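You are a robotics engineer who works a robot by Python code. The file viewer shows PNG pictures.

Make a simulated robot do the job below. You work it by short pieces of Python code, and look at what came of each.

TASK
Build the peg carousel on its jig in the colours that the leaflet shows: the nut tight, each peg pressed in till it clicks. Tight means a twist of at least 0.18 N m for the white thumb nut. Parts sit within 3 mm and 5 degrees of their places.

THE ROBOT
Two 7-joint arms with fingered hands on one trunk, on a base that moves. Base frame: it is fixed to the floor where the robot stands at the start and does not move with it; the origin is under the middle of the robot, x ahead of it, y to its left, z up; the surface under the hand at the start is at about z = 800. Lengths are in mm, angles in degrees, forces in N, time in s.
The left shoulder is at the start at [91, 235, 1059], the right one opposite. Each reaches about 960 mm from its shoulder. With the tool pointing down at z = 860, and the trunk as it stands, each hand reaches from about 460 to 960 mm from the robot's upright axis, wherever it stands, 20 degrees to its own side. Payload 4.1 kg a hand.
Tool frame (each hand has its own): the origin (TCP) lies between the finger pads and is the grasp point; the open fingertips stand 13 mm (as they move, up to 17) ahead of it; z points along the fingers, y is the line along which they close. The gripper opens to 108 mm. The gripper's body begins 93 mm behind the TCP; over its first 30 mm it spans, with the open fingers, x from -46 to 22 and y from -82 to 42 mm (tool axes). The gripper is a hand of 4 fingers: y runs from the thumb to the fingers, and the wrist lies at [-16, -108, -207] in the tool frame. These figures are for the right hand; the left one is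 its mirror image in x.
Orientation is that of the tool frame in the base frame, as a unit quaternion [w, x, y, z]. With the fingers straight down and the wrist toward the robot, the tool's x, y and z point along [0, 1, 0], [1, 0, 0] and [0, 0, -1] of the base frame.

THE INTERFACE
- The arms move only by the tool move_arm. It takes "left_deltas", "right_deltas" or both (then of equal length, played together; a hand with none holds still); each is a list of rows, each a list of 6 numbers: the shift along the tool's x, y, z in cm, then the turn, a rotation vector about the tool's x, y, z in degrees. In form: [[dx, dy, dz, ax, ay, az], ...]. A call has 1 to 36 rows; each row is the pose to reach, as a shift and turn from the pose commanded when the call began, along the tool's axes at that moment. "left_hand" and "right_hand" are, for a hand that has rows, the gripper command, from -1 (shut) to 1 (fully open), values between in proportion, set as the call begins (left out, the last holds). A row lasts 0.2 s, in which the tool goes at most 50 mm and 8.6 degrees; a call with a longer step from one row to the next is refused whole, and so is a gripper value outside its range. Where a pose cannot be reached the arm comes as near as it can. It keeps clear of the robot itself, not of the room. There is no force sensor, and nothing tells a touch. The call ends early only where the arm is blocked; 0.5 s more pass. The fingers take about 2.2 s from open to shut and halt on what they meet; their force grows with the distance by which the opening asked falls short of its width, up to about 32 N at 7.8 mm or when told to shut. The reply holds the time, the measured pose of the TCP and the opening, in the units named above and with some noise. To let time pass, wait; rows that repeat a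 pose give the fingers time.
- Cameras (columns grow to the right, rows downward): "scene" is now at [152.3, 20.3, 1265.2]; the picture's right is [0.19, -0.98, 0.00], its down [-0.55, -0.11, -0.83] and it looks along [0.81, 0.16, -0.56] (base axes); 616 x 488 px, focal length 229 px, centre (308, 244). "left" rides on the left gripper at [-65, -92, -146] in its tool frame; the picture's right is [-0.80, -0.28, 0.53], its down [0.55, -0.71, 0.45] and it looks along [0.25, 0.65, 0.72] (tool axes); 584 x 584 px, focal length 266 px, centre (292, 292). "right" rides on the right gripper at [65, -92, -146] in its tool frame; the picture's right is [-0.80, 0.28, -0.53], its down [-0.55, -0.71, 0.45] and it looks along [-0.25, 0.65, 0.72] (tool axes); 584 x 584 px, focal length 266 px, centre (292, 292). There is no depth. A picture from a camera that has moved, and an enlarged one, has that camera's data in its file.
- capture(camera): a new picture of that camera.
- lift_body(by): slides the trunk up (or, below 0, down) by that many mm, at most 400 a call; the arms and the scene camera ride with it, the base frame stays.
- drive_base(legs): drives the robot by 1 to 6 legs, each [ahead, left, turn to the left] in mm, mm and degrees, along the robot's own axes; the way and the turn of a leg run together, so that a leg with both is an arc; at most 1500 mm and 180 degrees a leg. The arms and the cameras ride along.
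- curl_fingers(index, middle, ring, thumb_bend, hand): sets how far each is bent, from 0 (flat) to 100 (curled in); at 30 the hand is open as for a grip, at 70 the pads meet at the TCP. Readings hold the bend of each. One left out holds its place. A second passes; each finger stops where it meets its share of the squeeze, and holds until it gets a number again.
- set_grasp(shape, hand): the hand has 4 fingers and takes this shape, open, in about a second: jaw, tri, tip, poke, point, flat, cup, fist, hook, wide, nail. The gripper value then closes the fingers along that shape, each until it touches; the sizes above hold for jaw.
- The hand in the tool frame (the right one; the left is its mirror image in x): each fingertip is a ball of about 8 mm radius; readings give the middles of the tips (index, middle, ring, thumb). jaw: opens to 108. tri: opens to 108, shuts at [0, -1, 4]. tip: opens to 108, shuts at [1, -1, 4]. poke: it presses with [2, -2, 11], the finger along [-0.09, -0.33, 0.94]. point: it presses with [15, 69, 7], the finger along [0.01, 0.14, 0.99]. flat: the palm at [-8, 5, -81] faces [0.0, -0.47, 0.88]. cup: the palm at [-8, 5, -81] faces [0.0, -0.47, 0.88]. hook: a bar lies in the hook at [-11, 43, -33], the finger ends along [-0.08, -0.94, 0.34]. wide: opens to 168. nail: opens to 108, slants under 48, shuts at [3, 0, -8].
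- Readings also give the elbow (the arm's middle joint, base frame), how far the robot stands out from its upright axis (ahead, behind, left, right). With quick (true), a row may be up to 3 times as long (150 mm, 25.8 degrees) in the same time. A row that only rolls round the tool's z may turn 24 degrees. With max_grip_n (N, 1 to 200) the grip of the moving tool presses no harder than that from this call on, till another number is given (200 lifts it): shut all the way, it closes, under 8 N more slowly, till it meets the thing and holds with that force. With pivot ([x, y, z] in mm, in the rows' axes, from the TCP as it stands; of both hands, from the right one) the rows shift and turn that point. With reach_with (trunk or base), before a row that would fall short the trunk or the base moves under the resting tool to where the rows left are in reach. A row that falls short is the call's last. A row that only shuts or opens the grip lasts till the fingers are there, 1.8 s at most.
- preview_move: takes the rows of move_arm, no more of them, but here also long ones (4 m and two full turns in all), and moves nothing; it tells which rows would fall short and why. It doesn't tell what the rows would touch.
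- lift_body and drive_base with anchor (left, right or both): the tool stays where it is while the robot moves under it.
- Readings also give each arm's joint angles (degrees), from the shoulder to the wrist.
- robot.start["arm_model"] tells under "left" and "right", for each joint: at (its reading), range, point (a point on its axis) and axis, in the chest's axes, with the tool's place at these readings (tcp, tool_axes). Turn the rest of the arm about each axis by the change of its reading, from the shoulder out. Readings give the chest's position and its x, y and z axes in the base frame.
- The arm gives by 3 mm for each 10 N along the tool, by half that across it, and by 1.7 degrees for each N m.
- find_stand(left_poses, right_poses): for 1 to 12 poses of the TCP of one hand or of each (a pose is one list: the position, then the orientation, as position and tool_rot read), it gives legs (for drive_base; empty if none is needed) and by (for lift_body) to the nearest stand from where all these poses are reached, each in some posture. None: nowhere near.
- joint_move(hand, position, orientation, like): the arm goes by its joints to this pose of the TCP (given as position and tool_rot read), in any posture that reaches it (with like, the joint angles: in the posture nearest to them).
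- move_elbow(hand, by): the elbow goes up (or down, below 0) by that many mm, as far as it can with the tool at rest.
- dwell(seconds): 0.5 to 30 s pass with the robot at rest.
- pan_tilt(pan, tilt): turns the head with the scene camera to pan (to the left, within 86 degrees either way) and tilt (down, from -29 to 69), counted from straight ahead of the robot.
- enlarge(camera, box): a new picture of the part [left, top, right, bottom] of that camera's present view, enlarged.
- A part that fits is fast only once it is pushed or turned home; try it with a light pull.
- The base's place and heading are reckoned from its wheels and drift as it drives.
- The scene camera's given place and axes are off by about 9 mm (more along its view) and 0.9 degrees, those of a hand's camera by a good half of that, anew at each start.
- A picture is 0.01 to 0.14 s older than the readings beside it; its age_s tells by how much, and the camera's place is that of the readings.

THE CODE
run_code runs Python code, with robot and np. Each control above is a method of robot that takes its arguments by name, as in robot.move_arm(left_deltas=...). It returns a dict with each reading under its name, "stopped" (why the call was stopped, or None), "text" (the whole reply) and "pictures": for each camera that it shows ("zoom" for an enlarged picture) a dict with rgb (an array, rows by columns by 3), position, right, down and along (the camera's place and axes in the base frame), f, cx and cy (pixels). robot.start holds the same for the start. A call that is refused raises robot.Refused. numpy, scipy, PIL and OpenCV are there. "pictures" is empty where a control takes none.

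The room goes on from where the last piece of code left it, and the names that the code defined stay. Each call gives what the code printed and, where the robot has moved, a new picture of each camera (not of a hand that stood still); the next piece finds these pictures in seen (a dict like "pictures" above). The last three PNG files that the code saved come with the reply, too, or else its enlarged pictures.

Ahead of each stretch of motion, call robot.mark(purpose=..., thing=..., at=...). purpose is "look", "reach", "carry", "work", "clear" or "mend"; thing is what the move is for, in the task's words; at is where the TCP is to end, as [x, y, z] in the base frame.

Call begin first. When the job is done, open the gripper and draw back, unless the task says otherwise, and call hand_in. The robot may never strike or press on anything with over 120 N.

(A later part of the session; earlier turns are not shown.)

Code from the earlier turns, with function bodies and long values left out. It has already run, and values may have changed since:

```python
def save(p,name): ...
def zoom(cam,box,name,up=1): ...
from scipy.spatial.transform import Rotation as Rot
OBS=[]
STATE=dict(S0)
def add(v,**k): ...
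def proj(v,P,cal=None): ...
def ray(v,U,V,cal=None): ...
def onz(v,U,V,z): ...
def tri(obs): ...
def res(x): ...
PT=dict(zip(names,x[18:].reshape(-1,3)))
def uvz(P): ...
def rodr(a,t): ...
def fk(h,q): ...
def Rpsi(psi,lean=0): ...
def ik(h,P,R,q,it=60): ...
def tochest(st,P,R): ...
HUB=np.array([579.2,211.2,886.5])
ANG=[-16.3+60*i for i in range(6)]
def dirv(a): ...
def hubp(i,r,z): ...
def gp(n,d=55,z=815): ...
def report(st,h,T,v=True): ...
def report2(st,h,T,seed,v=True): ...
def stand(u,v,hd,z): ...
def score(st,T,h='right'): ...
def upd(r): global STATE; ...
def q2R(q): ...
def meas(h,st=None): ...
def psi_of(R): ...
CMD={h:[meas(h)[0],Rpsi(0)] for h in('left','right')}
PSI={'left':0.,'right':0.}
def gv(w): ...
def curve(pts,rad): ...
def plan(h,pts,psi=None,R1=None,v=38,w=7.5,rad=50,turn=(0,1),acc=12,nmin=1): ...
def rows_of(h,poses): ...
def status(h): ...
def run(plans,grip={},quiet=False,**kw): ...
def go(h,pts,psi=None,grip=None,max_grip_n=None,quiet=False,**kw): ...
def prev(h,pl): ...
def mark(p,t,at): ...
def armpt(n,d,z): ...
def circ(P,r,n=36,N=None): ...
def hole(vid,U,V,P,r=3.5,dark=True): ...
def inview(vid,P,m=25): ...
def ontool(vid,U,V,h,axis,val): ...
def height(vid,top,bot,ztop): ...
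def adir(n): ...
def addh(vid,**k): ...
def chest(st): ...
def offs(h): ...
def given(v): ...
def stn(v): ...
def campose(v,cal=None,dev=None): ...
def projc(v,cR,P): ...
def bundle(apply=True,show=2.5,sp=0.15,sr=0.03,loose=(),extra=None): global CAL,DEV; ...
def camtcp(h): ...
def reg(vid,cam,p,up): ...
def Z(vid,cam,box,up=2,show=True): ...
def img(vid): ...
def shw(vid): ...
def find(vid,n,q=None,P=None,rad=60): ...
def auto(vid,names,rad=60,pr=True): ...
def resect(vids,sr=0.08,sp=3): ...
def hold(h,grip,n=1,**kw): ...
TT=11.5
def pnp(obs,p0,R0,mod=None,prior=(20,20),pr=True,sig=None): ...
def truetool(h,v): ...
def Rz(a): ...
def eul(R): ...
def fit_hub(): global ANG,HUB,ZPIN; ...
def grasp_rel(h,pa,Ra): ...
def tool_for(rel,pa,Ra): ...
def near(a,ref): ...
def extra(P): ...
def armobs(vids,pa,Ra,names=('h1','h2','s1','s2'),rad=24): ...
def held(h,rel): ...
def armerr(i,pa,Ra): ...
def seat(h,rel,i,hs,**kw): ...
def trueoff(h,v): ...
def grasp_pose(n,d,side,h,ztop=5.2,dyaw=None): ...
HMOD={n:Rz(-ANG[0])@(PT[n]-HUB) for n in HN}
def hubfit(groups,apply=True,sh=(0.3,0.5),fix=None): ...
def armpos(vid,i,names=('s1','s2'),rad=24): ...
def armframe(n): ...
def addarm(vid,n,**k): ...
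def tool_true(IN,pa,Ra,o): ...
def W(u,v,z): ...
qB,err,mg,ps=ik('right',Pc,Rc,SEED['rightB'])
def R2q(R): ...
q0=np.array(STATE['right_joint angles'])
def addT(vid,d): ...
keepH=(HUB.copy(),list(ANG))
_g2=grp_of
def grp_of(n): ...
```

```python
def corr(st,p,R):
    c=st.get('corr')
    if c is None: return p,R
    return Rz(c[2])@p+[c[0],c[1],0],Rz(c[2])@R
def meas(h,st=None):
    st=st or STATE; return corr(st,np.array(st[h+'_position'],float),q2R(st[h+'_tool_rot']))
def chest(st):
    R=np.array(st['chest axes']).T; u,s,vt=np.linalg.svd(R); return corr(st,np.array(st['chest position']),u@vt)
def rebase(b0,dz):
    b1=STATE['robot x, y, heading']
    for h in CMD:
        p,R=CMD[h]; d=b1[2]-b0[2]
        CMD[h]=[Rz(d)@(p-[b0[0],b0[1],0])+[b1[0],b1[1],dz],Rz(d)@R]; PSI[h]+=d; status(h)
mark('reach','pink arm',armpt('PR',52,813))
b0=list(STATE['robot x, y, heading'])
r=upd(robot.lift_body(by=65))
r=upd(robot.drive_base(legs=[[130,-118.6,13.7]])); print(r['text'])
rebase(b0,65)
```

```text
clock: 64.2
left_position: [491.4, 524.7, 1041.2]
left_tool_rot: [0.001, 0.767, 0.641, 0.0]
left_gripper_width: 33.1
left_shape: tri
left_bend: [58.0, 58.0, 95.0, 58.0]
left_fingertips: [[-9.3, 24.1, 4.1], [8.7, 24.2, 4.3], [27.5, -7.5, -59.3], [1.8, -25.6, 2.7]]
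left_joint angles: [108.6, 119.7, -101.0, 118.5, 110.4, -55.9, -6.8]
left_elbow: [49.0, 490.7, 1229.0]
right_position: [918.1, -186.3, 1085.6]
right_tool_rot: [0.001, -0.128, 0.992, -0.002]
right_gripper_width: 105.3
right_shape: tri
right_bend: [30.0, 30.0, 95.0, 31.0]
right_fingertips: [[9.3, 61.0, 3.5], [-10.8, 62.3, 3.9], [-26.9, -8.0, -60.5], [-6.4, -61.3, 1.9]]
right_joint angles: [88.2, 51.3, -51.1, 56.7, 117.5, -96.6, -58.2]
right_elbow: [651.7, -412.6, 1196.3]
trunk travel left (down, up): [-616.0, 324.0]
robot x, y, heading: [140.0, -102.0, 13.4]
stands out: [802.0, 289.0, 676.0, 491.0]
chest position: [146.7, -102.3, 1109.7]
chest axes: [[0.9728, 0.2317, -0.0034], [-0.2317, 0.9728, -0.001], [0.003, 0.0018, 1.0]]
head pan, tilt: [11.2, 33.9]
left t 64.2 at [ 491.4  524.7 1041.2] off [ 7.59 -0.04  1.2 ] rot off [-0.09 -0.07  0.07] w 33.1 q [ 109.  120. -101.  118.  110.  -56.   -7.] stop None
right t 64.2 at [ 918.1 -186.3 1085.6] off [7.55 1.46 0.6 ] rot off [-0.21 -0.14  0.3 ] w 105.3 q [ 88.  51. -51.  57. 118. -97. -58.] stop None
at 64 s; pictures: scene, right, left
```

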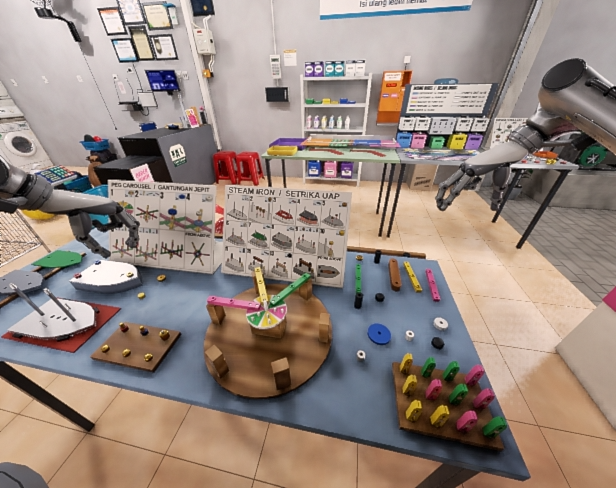

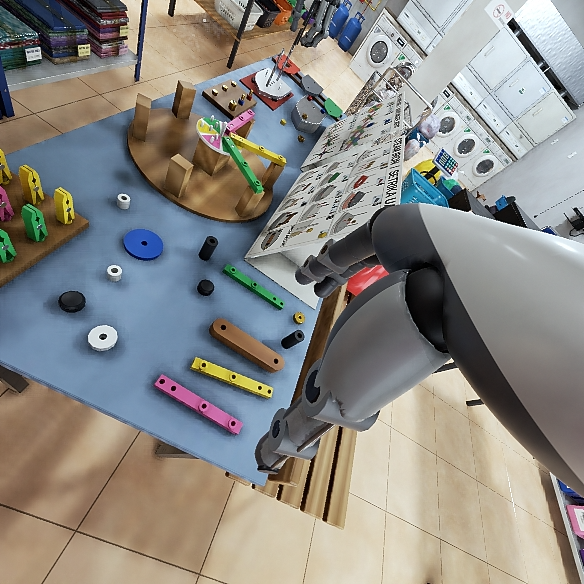

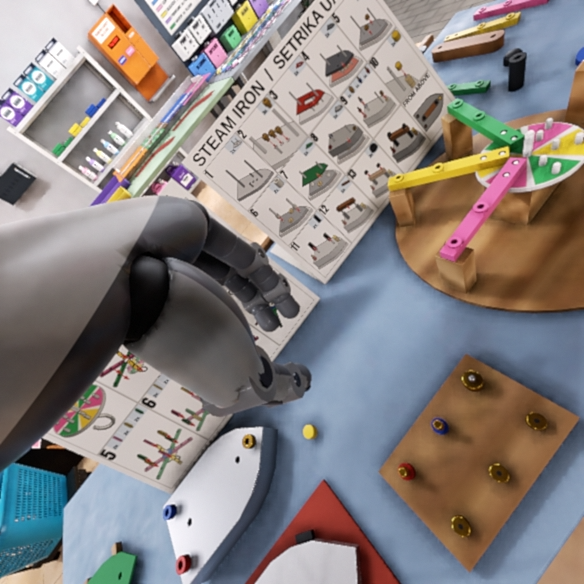

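```python
Z('r19_a','right',[140,245,330,435],show=False)
Z('s19_a','scene',[345,245,455,335],show=False)
RH=[a+k for a in('GR','YR','PR') for k in('h1','h2','s1','s2')]
auto('r19_a',RH,rad=36); auto('s19_a',RH,rad=36)
shw('r19_a')
```

```text
r19_a GRh1 [871.52 361.6 ] pred err [0.07 3.08] 3.49 0.021 
r19_a GRh2 [827.2  331.75] pred err [-0.17  3.21] 3.54 0.02 
r19_a GRs1 [706.83 243.24] pred err [-0.67  3.11] 3.4 0.018 
r19_a GRs2 [573.45 153.08] pred err [-1.04  3.12] 3.44 0.024 
r19_a YRh1 [794.98 901.15] pred err [0.85 4.08] 3.47 0.016 
r19_a YRh2 [737.23 878.3 ] pred err [0.72 4.16] 3.55 0.023 
r19_a YRs1 [575.95 810.44] pred err [0.03 4.43] 3.41 0.014 
r19_a YRs2 [392.41 737.97] pred err [-0.91  4.69] 3.44 0.011 
r19_a PRh1 [136.  839.8] pred err [-1.21  5.49] 3.56 0.016 
r19_a PRh2 [206.21 881.85] pred err [-0.84  5.41] 3.55 0.015 
r19_a PRs1 [394.09 990.33] pred err [-0.02  5.08] 3.44 0.011 
r19_a PRs2 [ 573.18 1097.98] pred err [0.84 5.11] 3.44 0.011 
s19_a GRh1 [166.46 219.71] pred err [0.87 2.85] 3.4 0.023 
s19_a GRh2 [166.49 255.49] pred err [0.91 3.01] 3.36 0.023 
s19_a GRs1 [167.22 352.53] pred err [0.58 3.25] 3.28 0.014 
s19_a GRs2 [167.65 471.35] pred err [1.04 3.83] 3.31 0.023 
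s19_a YRh1 [687.99 194.03] pred err [1.36 2.43] 3.3 0.039 REJECT
s19_a YRh2 [705.12 229.48] pred err [1.68 2.46] 3.38 0.026 
s19_a YRs1 [756.88 325.86] pred err [1.82 2.86] 3.24 0.021 
s19_a YRs2 [813.02 443.82] pred err [1.91 3.5 ] 3.28 0.022 
s19_a PRh1 [1015.17  569.37] pred err [2.16 4.  ] 3.37 0.019 
s19_a PRh2 [1001.52  521.72] pred err [1.97 3.77] 3.38 0.036 REJECT
s19_a PRs1 [970.58 393.44] pred err [1.92 2.81] 3.26 0.026 
s19_a PRs2 [939.22 283.36] pred err [1.89 2.47] 3.23 0.023
at 64 s; pictures: r19_a.png
```

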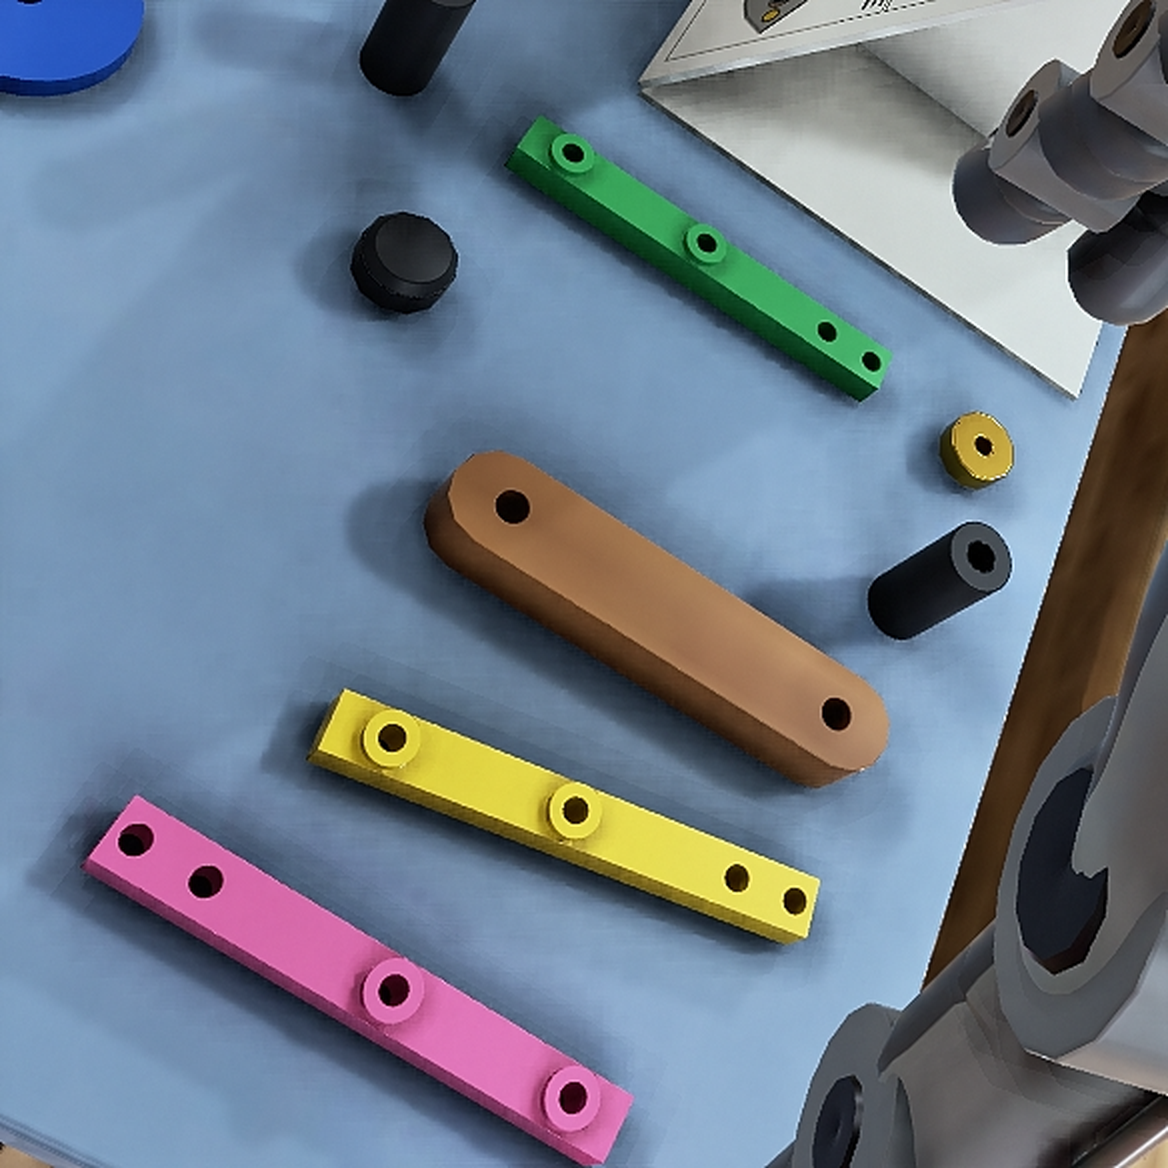

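```python
resect(['r19_a']); resect(['s19_a'],sr=0.05)
print('leaflet base',uvz(onz('r19_a',640,88,807)),uvz(onz('r19_a',1078,400,807)), 'GR',uvz(PT['GRs2']),uvz(PT['GRh1']))
for h in CMD:
    p,R=meas(h); CMD[h]=[p-([-.8,-1.2,1.5] if h=='left' else 0*p),Rpsi(near(psi_of(R),PSI[h]))]; PSI[h]=near(psi_of(R),PSI[h])
def grasp_pose(n,d,side,h,ztop=5.6,dyaw=None,lean=-3,y=0.3):
    dyaw=(-3.9 if h=='left' else 3.5) if dyaw is None else dyaw
    psi=near(adir(n)+side*90+dyaw,PSI[h]); R=Rpsi(psi,lean); P=armpt(n,d,PT[n+'s1'][2]-3.05)
    return P-R@np.array([0,y,-ztop]),psi,R
G,psi,R=grasp_pose('PR',52,1,'right'); print(G,psi)
pl=plan('right',[G+[0,0,32]],psi,R,turn=(0,0.8)); prev('right',pl)
run({'right':pl},{'right':gv(32)}); print(STATE['right_fingertips'])
Z('r20_a','right',[150,215,370,435])
```

```text
dev [-0.41  0.62 -0.26  0.05  0.06 -0.04] rms px 0.2529774918347962 n 12
dev [ 1.31  0.55  0.18  0.01  0.01 -0.01] rms px 0.18398906647789248 n 10
leaflet base [ 801.38 -111.12  807.  ] [ 993.81 -112.32  807.  ] GR [ 795.17 -161.76  821.2 ] [ 912.17 -160.77  818.14]
[ 922.02 -180.36  812.56] 104.2416302021864
10 rows; every row is in reach
right fingertips at the last pose, as now bent (base frame): [[897.0, -123.0, 843.0], [916.0, -118.0, 843.0], [951.0, -184.0, 903.0], [944.0, -238.0, 839.0]]
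right t 66.6 at [ 921.4 -181.4  843.2] off [-0.62 -1.04 -1.36] rot off [-0.22 -0.06  0.01] w 30.6 q [ 68.  47. -53.  61. 113. -79. -69.] stop None
[[9.6, 22.8, 3.6], [-9.4, 25.0, 4.5], [-26.7, -7.1, -59.4], [-1.0, -23.8, 3.2]]
at 67 s; pictures: scene, right, r20_a.png
```

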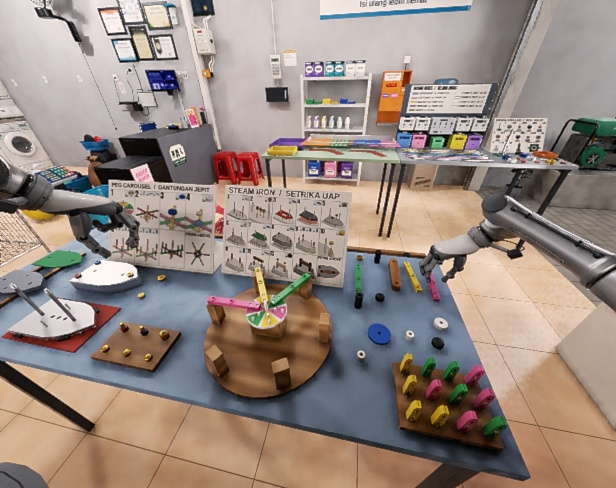

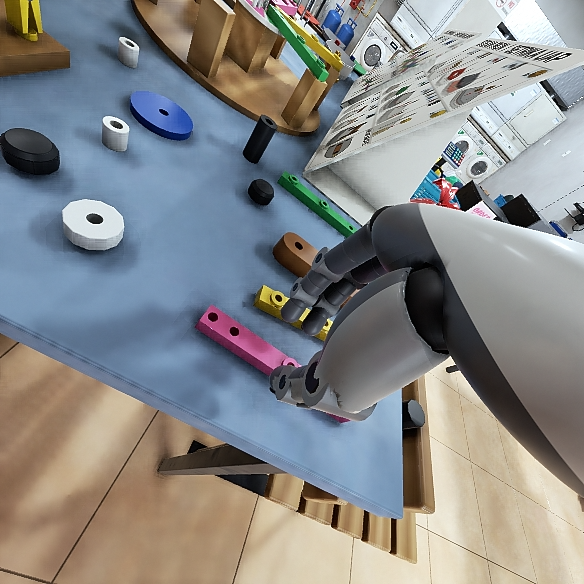

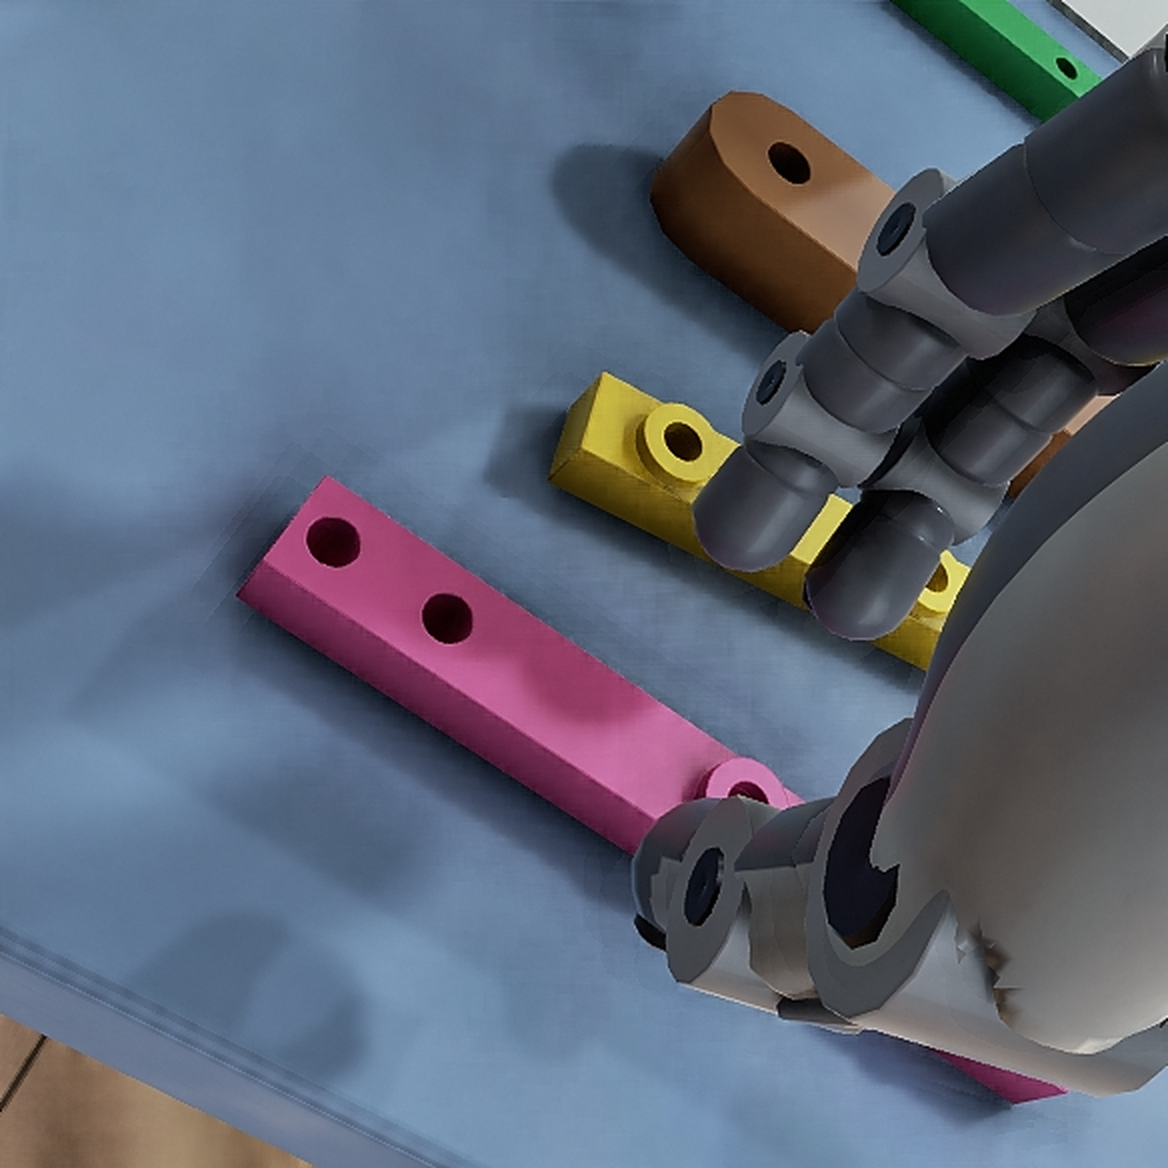

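```python
auto('r20_a',['PRh1','PRh2','YRs2','GRh2']); resect(['r20_a'],sp=1.5); o=trueoff('right','r20_a'); print(o)
def tiprel(vid,U,V,h,axis,val):
    p,R=truetool(h,vid); c,d=ray(vid,U,V); c=R.T@(c-p); d=R.T@d; return c+d*(val-c[axis])/d[axis]
print('L',tiprel('l3_a',500,280,'left',1,25),tiprel('l3_a',323,398,'left',1,25))
print('R',tiprel('r20_a',748,517,'right',1,25),tiprel('r20_a',860,586,'right',1,25))
Z('s20','scene',[400,240,480,305])
```

```text
r20_a PRh1 [333.96 541.84] pred err [-2.03  6.05] 3.6 0.008 
r20_a PRh2 [448.05 618.48] pred err [-1.    6.12] 3.62 0.011 
r20_a YRs2 [683.3  441.64] pred err [0.05 3.95] 3.47 0.008 
r20_a GRh2 [1066.85   67.96] pred err [1.27 0.93] 3.48 0.039 REJECT
dev [-0.44  1.07 -0.42 -0.    0.01 -0.02] rms px 0.1858115064906853 n 3
[-1.05  0.02 -1.79]
L [-8.48 25.   -0.16] [11.06 25.   -0.23]
R [ 6.73 25.    1.81] [-12.28  25.     0.84]
at 67 s; pictures: s20.png
```

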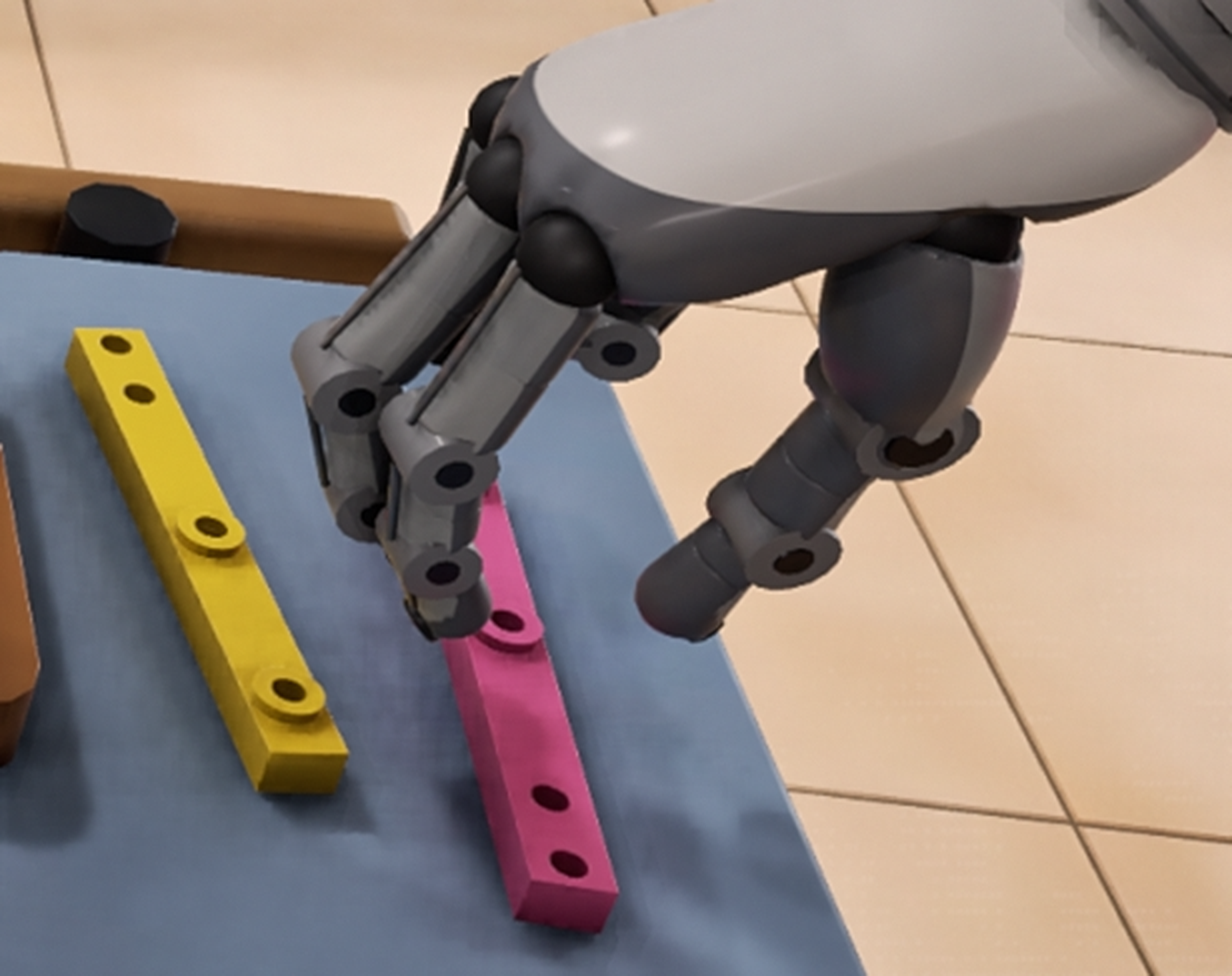

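```python
auto('s20',['PRh1','PRh2','YRh1','YRh2','YRs1','YRs2'],rad=30,pr=False); resect(['s20'],sr=0.04)
p,R=truetool('right','r20_a')
P=tri([('r20_a',748,517),('s20',452,604)]); print('R index',R.T@(P-p),proj('r20_a',P),proj('s20',P))
P=tri([('r20_a',700,868),('s20',680,598)]); print('R thumb',R.T@(P-p),proj('r20_a',P),proj('s20',P))
p,R=truetool('left','l3_a')
for a,b in [((500,280),(817,714)),((570,835),(607,686))]:
    P=tri([('l3_a',*a),('s3',*b)]); print('L',R.T@(P-p))
```

```text
dev [ 1.    0.79  0.17 -0.   -0.    0.  ] rms px 0.09392201230375387 n 6
R index [ 8.12 22.24 -1.62] [747.23 517.13] [451.79 603.5 ]
R thumb [ -1.52 -24.39  -3.09] [703.72 867.21] [681.07 599.98]
L [-9.06 23.46 -2.22]
L [  1.18 -23.44  -3.54]
at 67 s; pictures: none, as the robot has not moved
```

```python
G,psi,R=grasp_pose('PR',52,1,'right',ztop=5.2,y=-0.8); G=G-o
go('right',[G+[0,0,16],G],psi,R1=R,v=12,acc=4,turn=(0,0.5),rad=8)
hold('right',-1,max_grip_n=20)
Z('r21_a','right',[180,245,400,465])
```

```text
right t 68.0 at [ 922.4 -180.5  814.7] off [-0.41 -1.16 -0.11] rot off [-0.35  0.05 -0.1 ] w 30.9 q [ 66.  45. -53.  59. 112. -78. -71.] stop None
right t 69.3 at [ 922.7 -180.3  814.3] off [-0.11 -0.96 -0.51] rot off [-0.35  0.04  0.01] w 11.1 q [ 66.  45. -53.  58. 112. -78. -71.] stop None
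[[10.2, 12.6, 5.0], [-10.3, 12.7, 3.7], [-27.5, -6.7, -61.5], [-0.3, -15.1, 3.2]] [66.0, 67.0, 96.0, 65.0]
at 69 s; pictures: scene, right, r21_a.png
```

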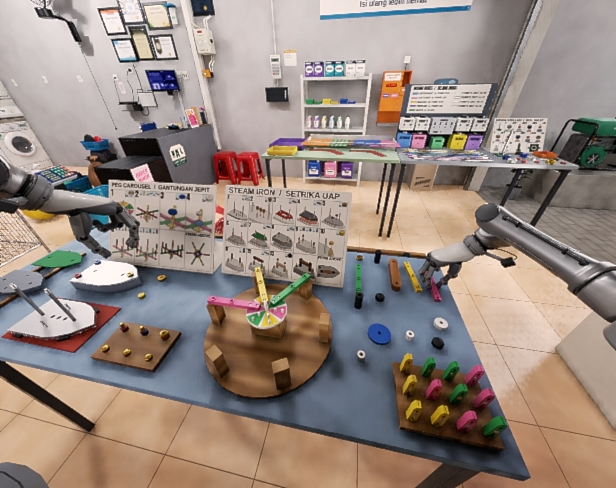

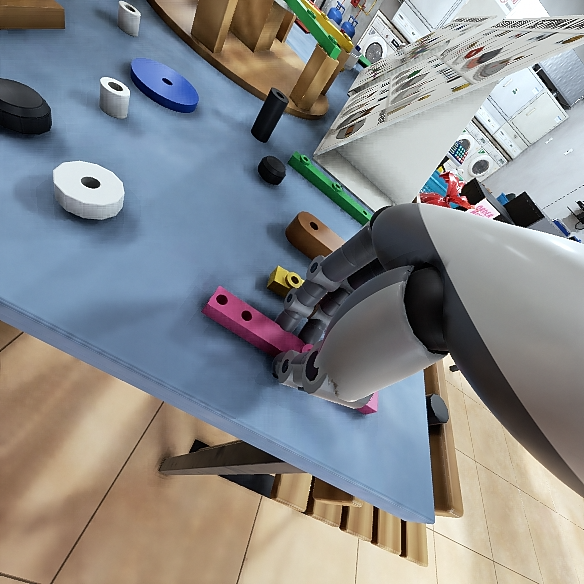

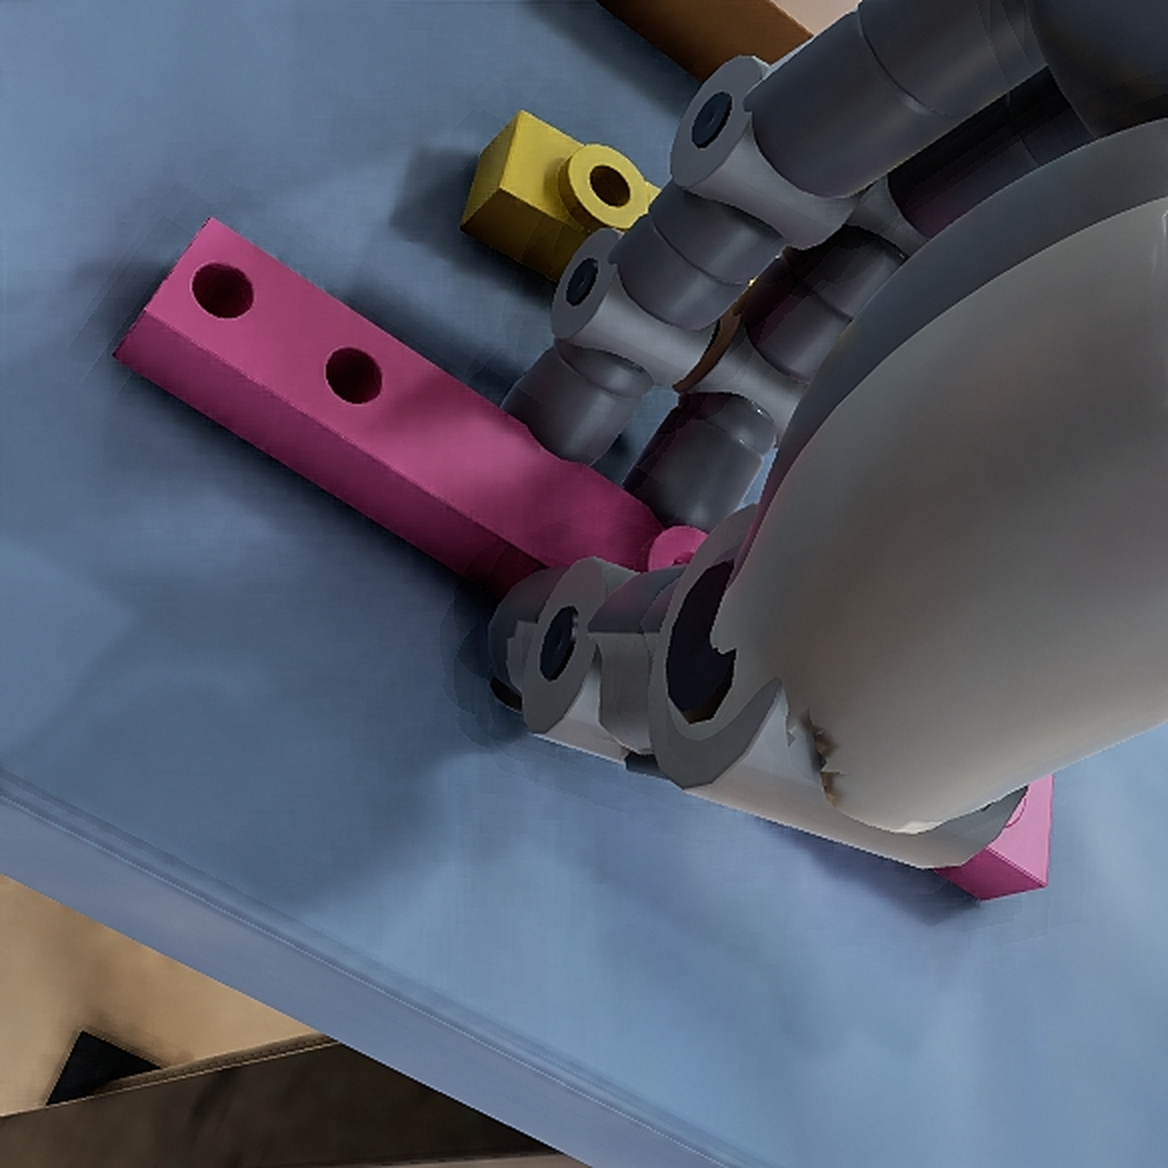

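```python
pa,Ra=armframe('PR')
ob=armobs(['r21_a'],pa,Ra,('h1','h2'),rad=70)+[('r21_a','nL',211,217),('r21_a','nR',145,312),('r21_a','nRb',113,354),('r21_a','fR',1046,887),('r21_a','fRb',982,899)]
pa,Ra=pnp(ob,pa,Ra); p,R=meas('right'); IN=(R.T@(pa-p),R.T@Ra); print(IN[0],eul(Ra))
HUB[:2]=keepH[0][:2]+[0.08,0.24]; ANG[:]=[keepH[1][0]-0.1+60*i for i in range(6)]
for n in HMOD: PT[n]=HUB+Rz(ANG[0])@HMOD[n]
tp,tR=tool_true(IN,hubp(5,23,ZPIN+TT+5),Rz(ANG[5]),np.array([-0.5,0,-1.0])); print(tp,psi_of(tR))
p=CMD['right'][0]
pl=plan('right',[p+[-10,0,135],np.r_[tp[:2],950],tp],near(psi_of(tR),PSI['right']),tR,turn=(0.15,0.85),rad=35,v=40,acc=10); prev('right',pl)
mark('carry','pink arm',tp-[0,0,16])
run({'right':pl})
Z('r22_a','right',[90,215,280,405])
Z('s22','scene',[225,268,320,344])
Z('l22','left',[474,100,584,210])
```

```text
r21_a h1 [223.34 290.62] [-22.9   18.96] 3.68 0.012 
r21_a h2 [354.32 375.66] [-17.45  15.81] 3.67 0.008 
res {('r21', 'h1'): (0.3, 0.3), ('r21', 'h2'): (-0.2, 0.4), ('r21', 'nL'): (-0.1, -1.0), ('r21', 'nR'): (-0.7, -1.8), ('r21', 'nRb'): (0.2, -0.4), ('r21', 'fR'): (-0.3, -0.5), ('r21', 'fRb'): (0.5, 0.1)} sd [0.08 0.45 0.65 0.94 0.28 0.19]
[53.61 -0.4  -3.62] [12.86  0.    0.89]
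[601.59 137.9  911.54] 14.578189120059614
22 rows; every row is in reach
right fingertips at the last pose, as now bent (base frame): [[612.0, 151.0, 905.0], [617.0, 132.0, 906.0], [600.0, 110.0, 971.0], [587.0, 135.0, 906.0]]
right t 74.9 at [600.  138.2 910.9] off [-1.59  0.3  -0.64] rot off [-0.08  0.28  0.05] w 9.2 q [ 91.  20. -84. 122.  52. -99. 119.] stop None
at 75 s; pictures: scene, right, r22_a.png, s22.png, l22.png
```

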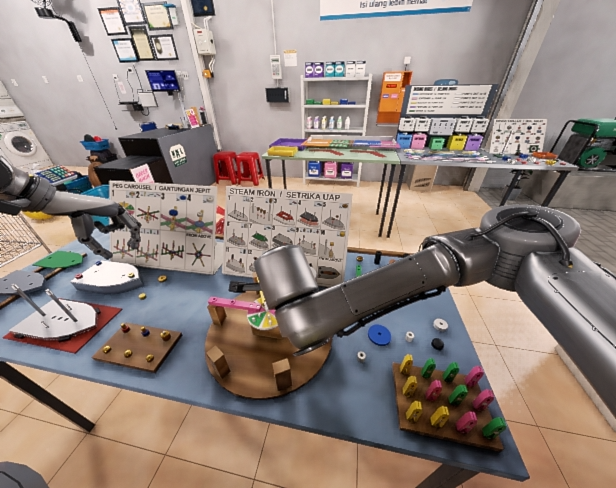

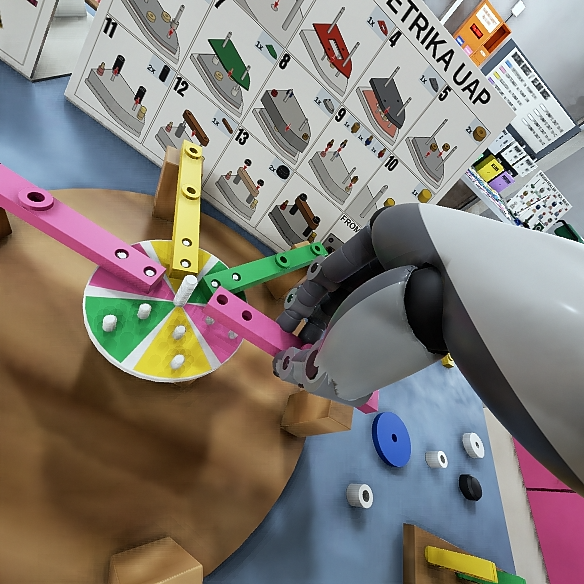

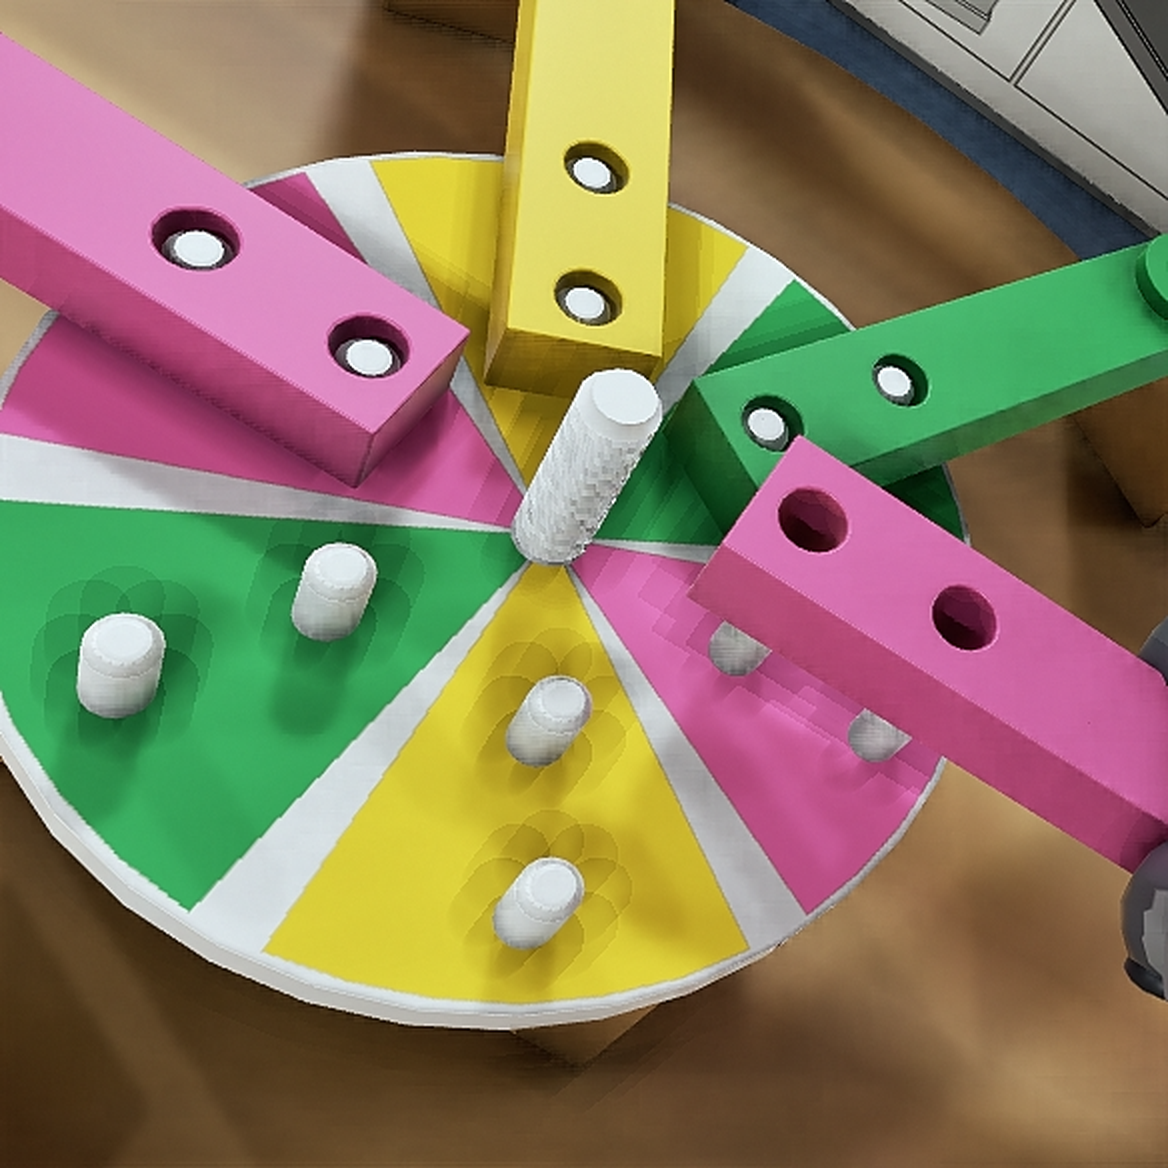

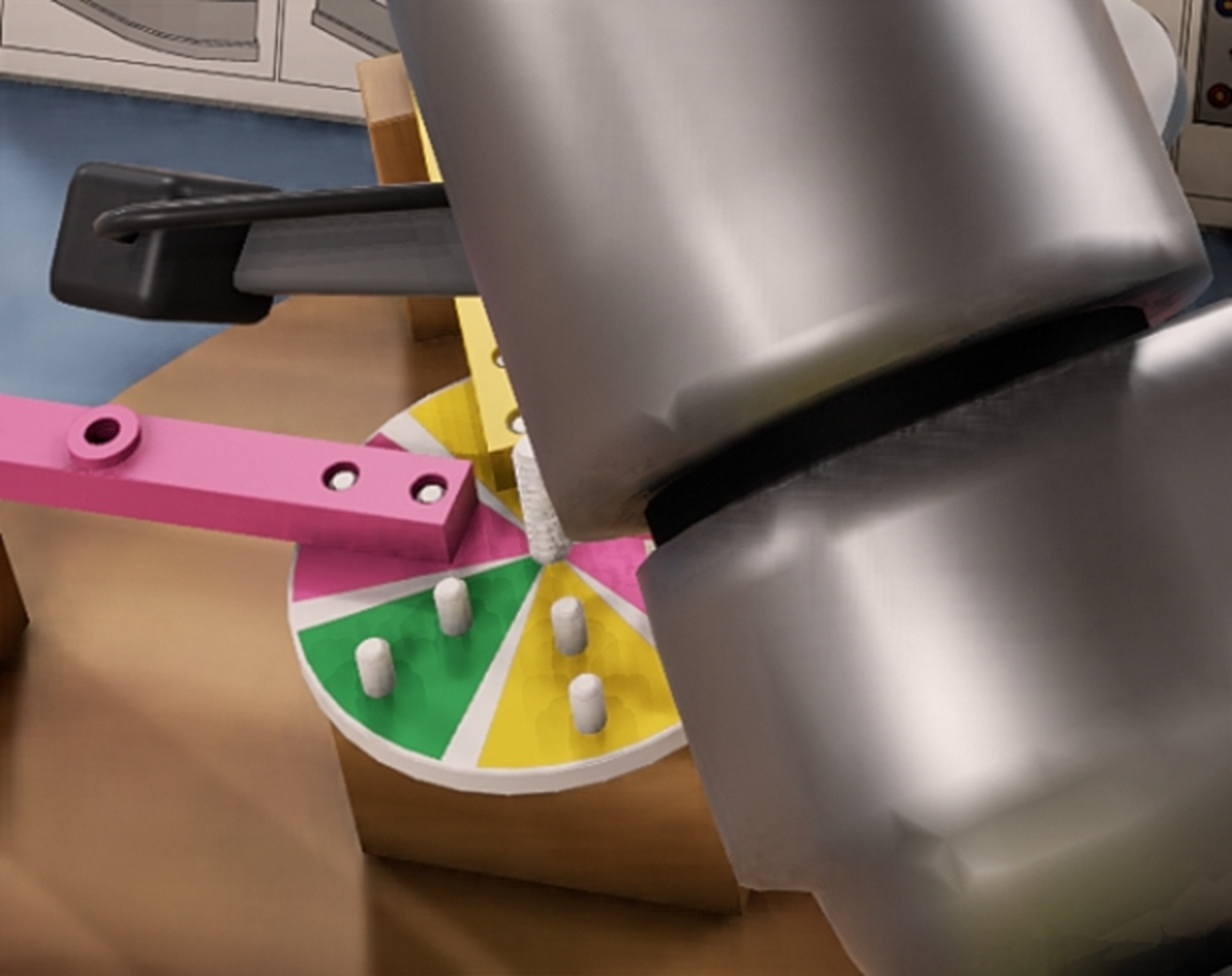

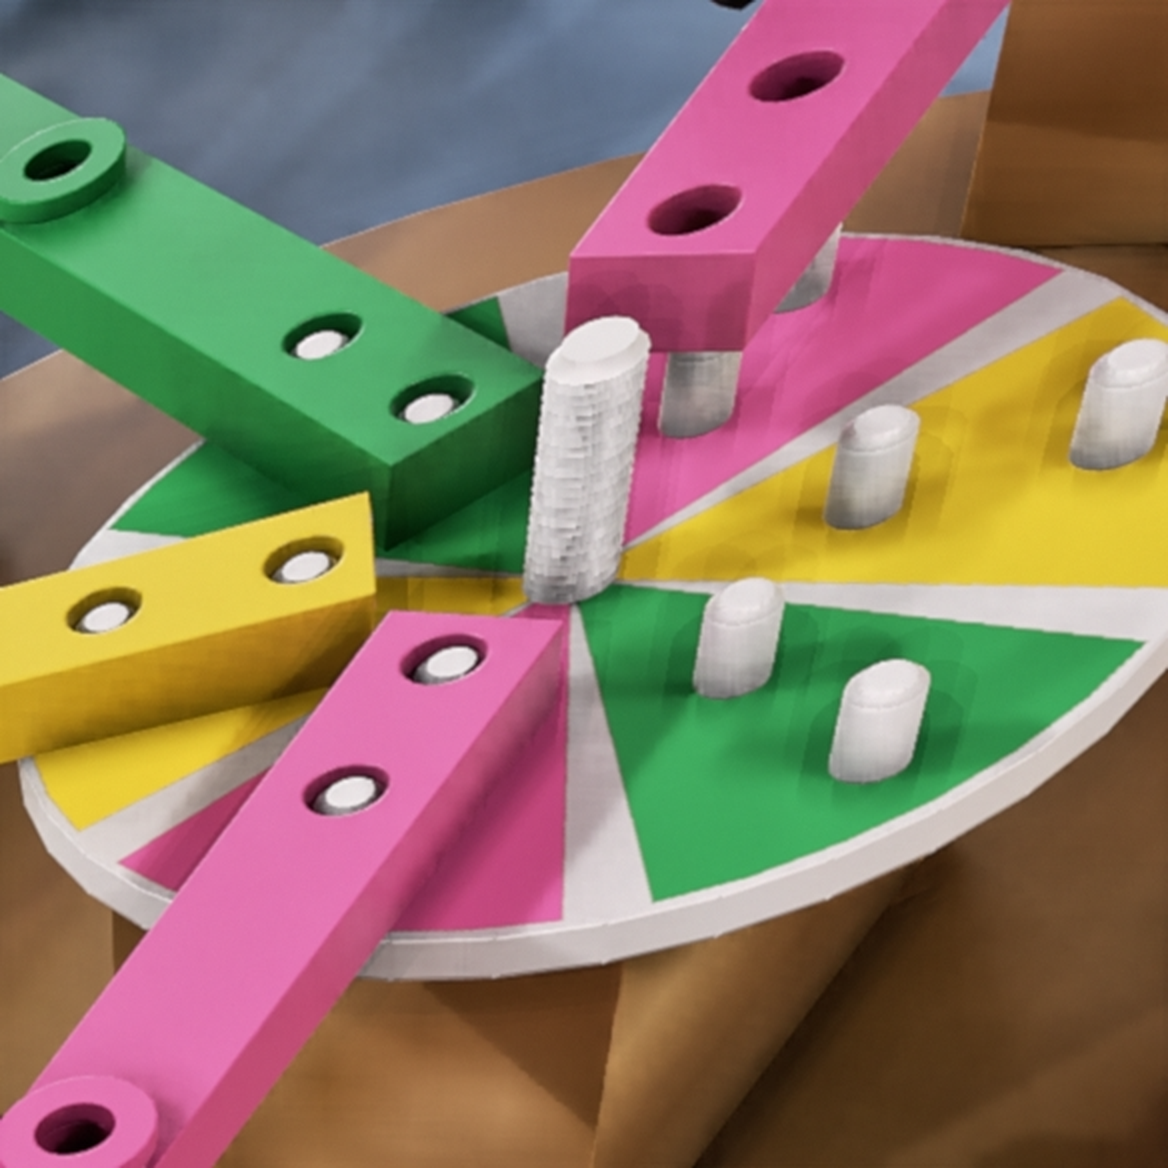

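```python
add('r22_a',p2o=(199,249),p2i=(369,357),p1o=(593,173),p1i=(585,302),p0i=(766,427),p0o=(895,382),p3i=(340,567),p3o=(123,639),p4i=(563,699),p4o=(555,881),stud=(625,396),c2a=(305,173),c1b=(370,161),c1a=(749,248),c0b=(794,280),c3b=(190,911),c4a=(264,950),c4b=(749,947),c5a=(807,914))
add('l22',p0o=(321,344),p0i=(428,408),p1i=(307,566),p1o=(104,617),p2i=(451,663),p2o=(351,792),p3i=(750,596),p3o=(893,677),p4i=(885,422),p4o=(1140,356),stud=(605,341),c0b=(112,529),c1b=(81,830),c2a=(118,863),c2b=(562,920),c3a=(653,902),c3b=(1147,641),c4b=(1120,298),c5a=(1063,269),c0a=(498,297))
hubfit([['r22_a'],['l22']]); print(trueoff('right','r22_a'))
for v in('r22_a','l22'): print({o[1]:tuple((np.array(o[2:])-proj(v,PT[o[1]])).round(0).tolist()) for o in OBS if o[0]==v})
p,R=truetool('right','r22_a'); pa,Ra=p+R@IN[0],R@IN[1]
Z('r22_b','right',[330,360,430,460],show=False)
ob=armobs(['r22_a','l22'],pa,Ra,('h1','h2'),rad=50)+[('r22_a','nL',799,435),('r22_a','nR',719,548),('r22_a','nRb',690,597),('l22','nL',571,255),('l22','nR',755,252),('l22','nRb',745,352)]
pa,Ra=pnp(ob,pa,Ra); armerr(5,pa,Ra); print(R.T@(pa-p))
```

```text
hub shift [-0.04 -0.07 -0.18] rms 1.4469460426433964 {('right', 74.9): array([ 2.11,  1.91, -0.97,  0.05, -0.07, -0.03]), ('left', 74.9): array([ 0.06,  1.54, -1.06, -0.02,  0.06,  0.05])}
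[ 0.68  2.28 -1.5 ]
{'p2o': (-1.0, 0.0), 'p2i': (-1.0, -0.0), 'p1o': (1.0, -0.0), 'p1i': (0.0, -1.0), 'p0i': (0.0, 3.0), 'p0o': (1.0, 0.0), 'p3i': (-3.0, 1.0), 'p3o': (-2.0, -0.0), 'p4i': (-0.0, 0.0), 'p4o': (2.0, -4.0), 'stud': (1.0, -1.0), 'c2a': (0.0, 0.0), 'c1b': (-1.0, -1.0), 'c1a': (1.0, 2.0), 'c0b': (-1.0, 0.0), 'c3b': (2.0, 1.0), 'c4a': (-0.0, -1.0), 'c4b': (0.0, -1.0), 'c5a': (-1.0, 1.0)}
{'p0o': (0.0, -2.0), 'p0i': (-2.0, -1.0), 'p1i': (0.0, -0.0), 'p1o': (-3.0, -0.0), 'p2i': (-2.0, 1.0), 'p2o': (-1.0, 0.0), 'p3i': (2.0, 3.0), 'p3o': (2.0, 0.0), 'p4i': (3.0, 1.0), 'p4o': (2.0, -0.0), 'stud': (3.0, -1.0), 'c0b': (3.0, 1.0), 'c1b': (2.0, -0.0), 'c2a': (0.0, 1.0), 'c2b': (-1.0, -0.0), 'c3a': (-3.0, -1.0), 'c3b': (-1.0, -2.0), 'c4b': (-4.0, 1.0), 'c5a': (-3.0, -1.0), 'c0a': (1.0, 1.0)}
r22_a h1 [813.32 520.29] [ 1.03 -0.98] 3.52 0.005 
r22_a h2 [964.67 617.99] [ 1.34 -1.85] 3.52 0.01 
l22 h1 [693.21 210.21] [-5.79  0.15] 3.43 0.017 
l22 h2 [795.74  76.49] [-5.86 -1.21] 3.44 0.021 
res {('r22', 'h1'): (0.8, 0.1), ('r22', 'h2'): (1.5, -1.2), ('l22', 'h1'): (2.3, 0.7), ('l22', 'h2'): (0.7, 0.5), ('r22', 'nL'): (-1.1, -0.2), ('r22', 'nR'): (4.0, -5.0), ('r22', 'nRb'): (-2.9, -1.6), ('l22', 'nL'): (0.2, 3.3), ('l22', 'nR'): (1.0, 1.0), ('l22', 'nRb'): (-2.4, -0.1)} sd [0.07 0.05 0.07 0.65 0.28 0.22]
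h1 bottom err (radial, side, height) [-1.78  1.87 14.99] h2 [-1.79  2.09 15.19] yaw,pitch,roll [ 0.7  -0.61 -1.18]
[53.49 -0.09 -3.43]
at 75 s; pictures: 148_zoom.png
```

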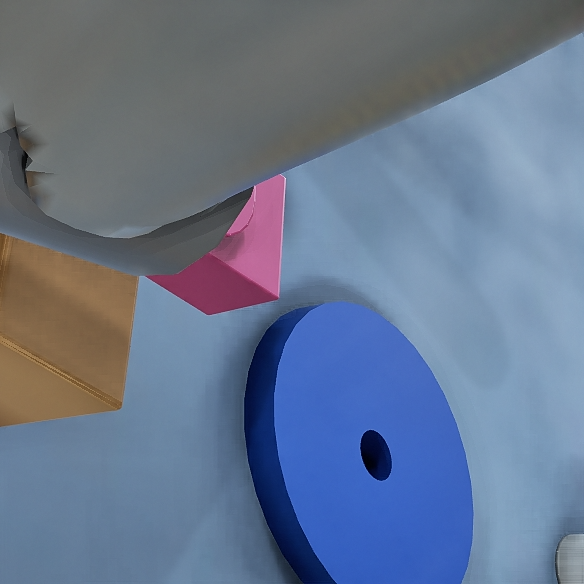

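```python
ob=[o for o in ob if o[:2]!=('r22_a','nR')]+[('r22_b','fR',558,597),('r22_b','fRb',418,630),('r22_b','fL',571,354)]
pa,Ra=pnp(ob,pa,Ra); armerr(5,pa,Ra)
REL=grasp_rel('right',pa,Ra)
seat('right',REL,5,[14,12.6,11.5,9.5,6.5,3.5,1,-0.6])
Z('l23','left',[474,100,584,210],up=1.4)
```

```text
res {('r22', 'h1'): (1.3, -0.5), ('r22', 'h2'): (1.0, -0.4), ('l22', 'h1'): (1.7, 0.3), ('l22', 'h2'): (1.3, 1.2), ('r22', 'nL'): (-0.2, -0.5), ('r22', 'nRb'): (-3.7, -2.9), ('l22', 'nL'): (-0.6, 2.9), ('l22', 'nR'): (-0.3, -0.2), ('l22', 'nRb'): (-2.6, -0.6), ('r22', 'fR'): (0.3, -1.4), ('r22', 'fRb'): (0.9, -0.8), ('r22', 'fL'): (-0.8, 2.5)} sd [0.06 0.05 0.07 0.36 0.04 0.04]
h1 bottom err (radial, side, height) [-1.86  1.8  15.04] h2 [-1.86  1.91 15.1 ] yaw,pitch,roll [ 0.32 -0.21 -1.81]
right t 77.0 at [600.4 136.5 894.8] off [ 0.72  0.99 -0.91] rot off [-0.4  -0.25 -0.13] w 9.2 q [  90.   20.  -87.  123.   48. -100.  121.] stop None
at 77 s; pictures: scene, right, l23.png
```

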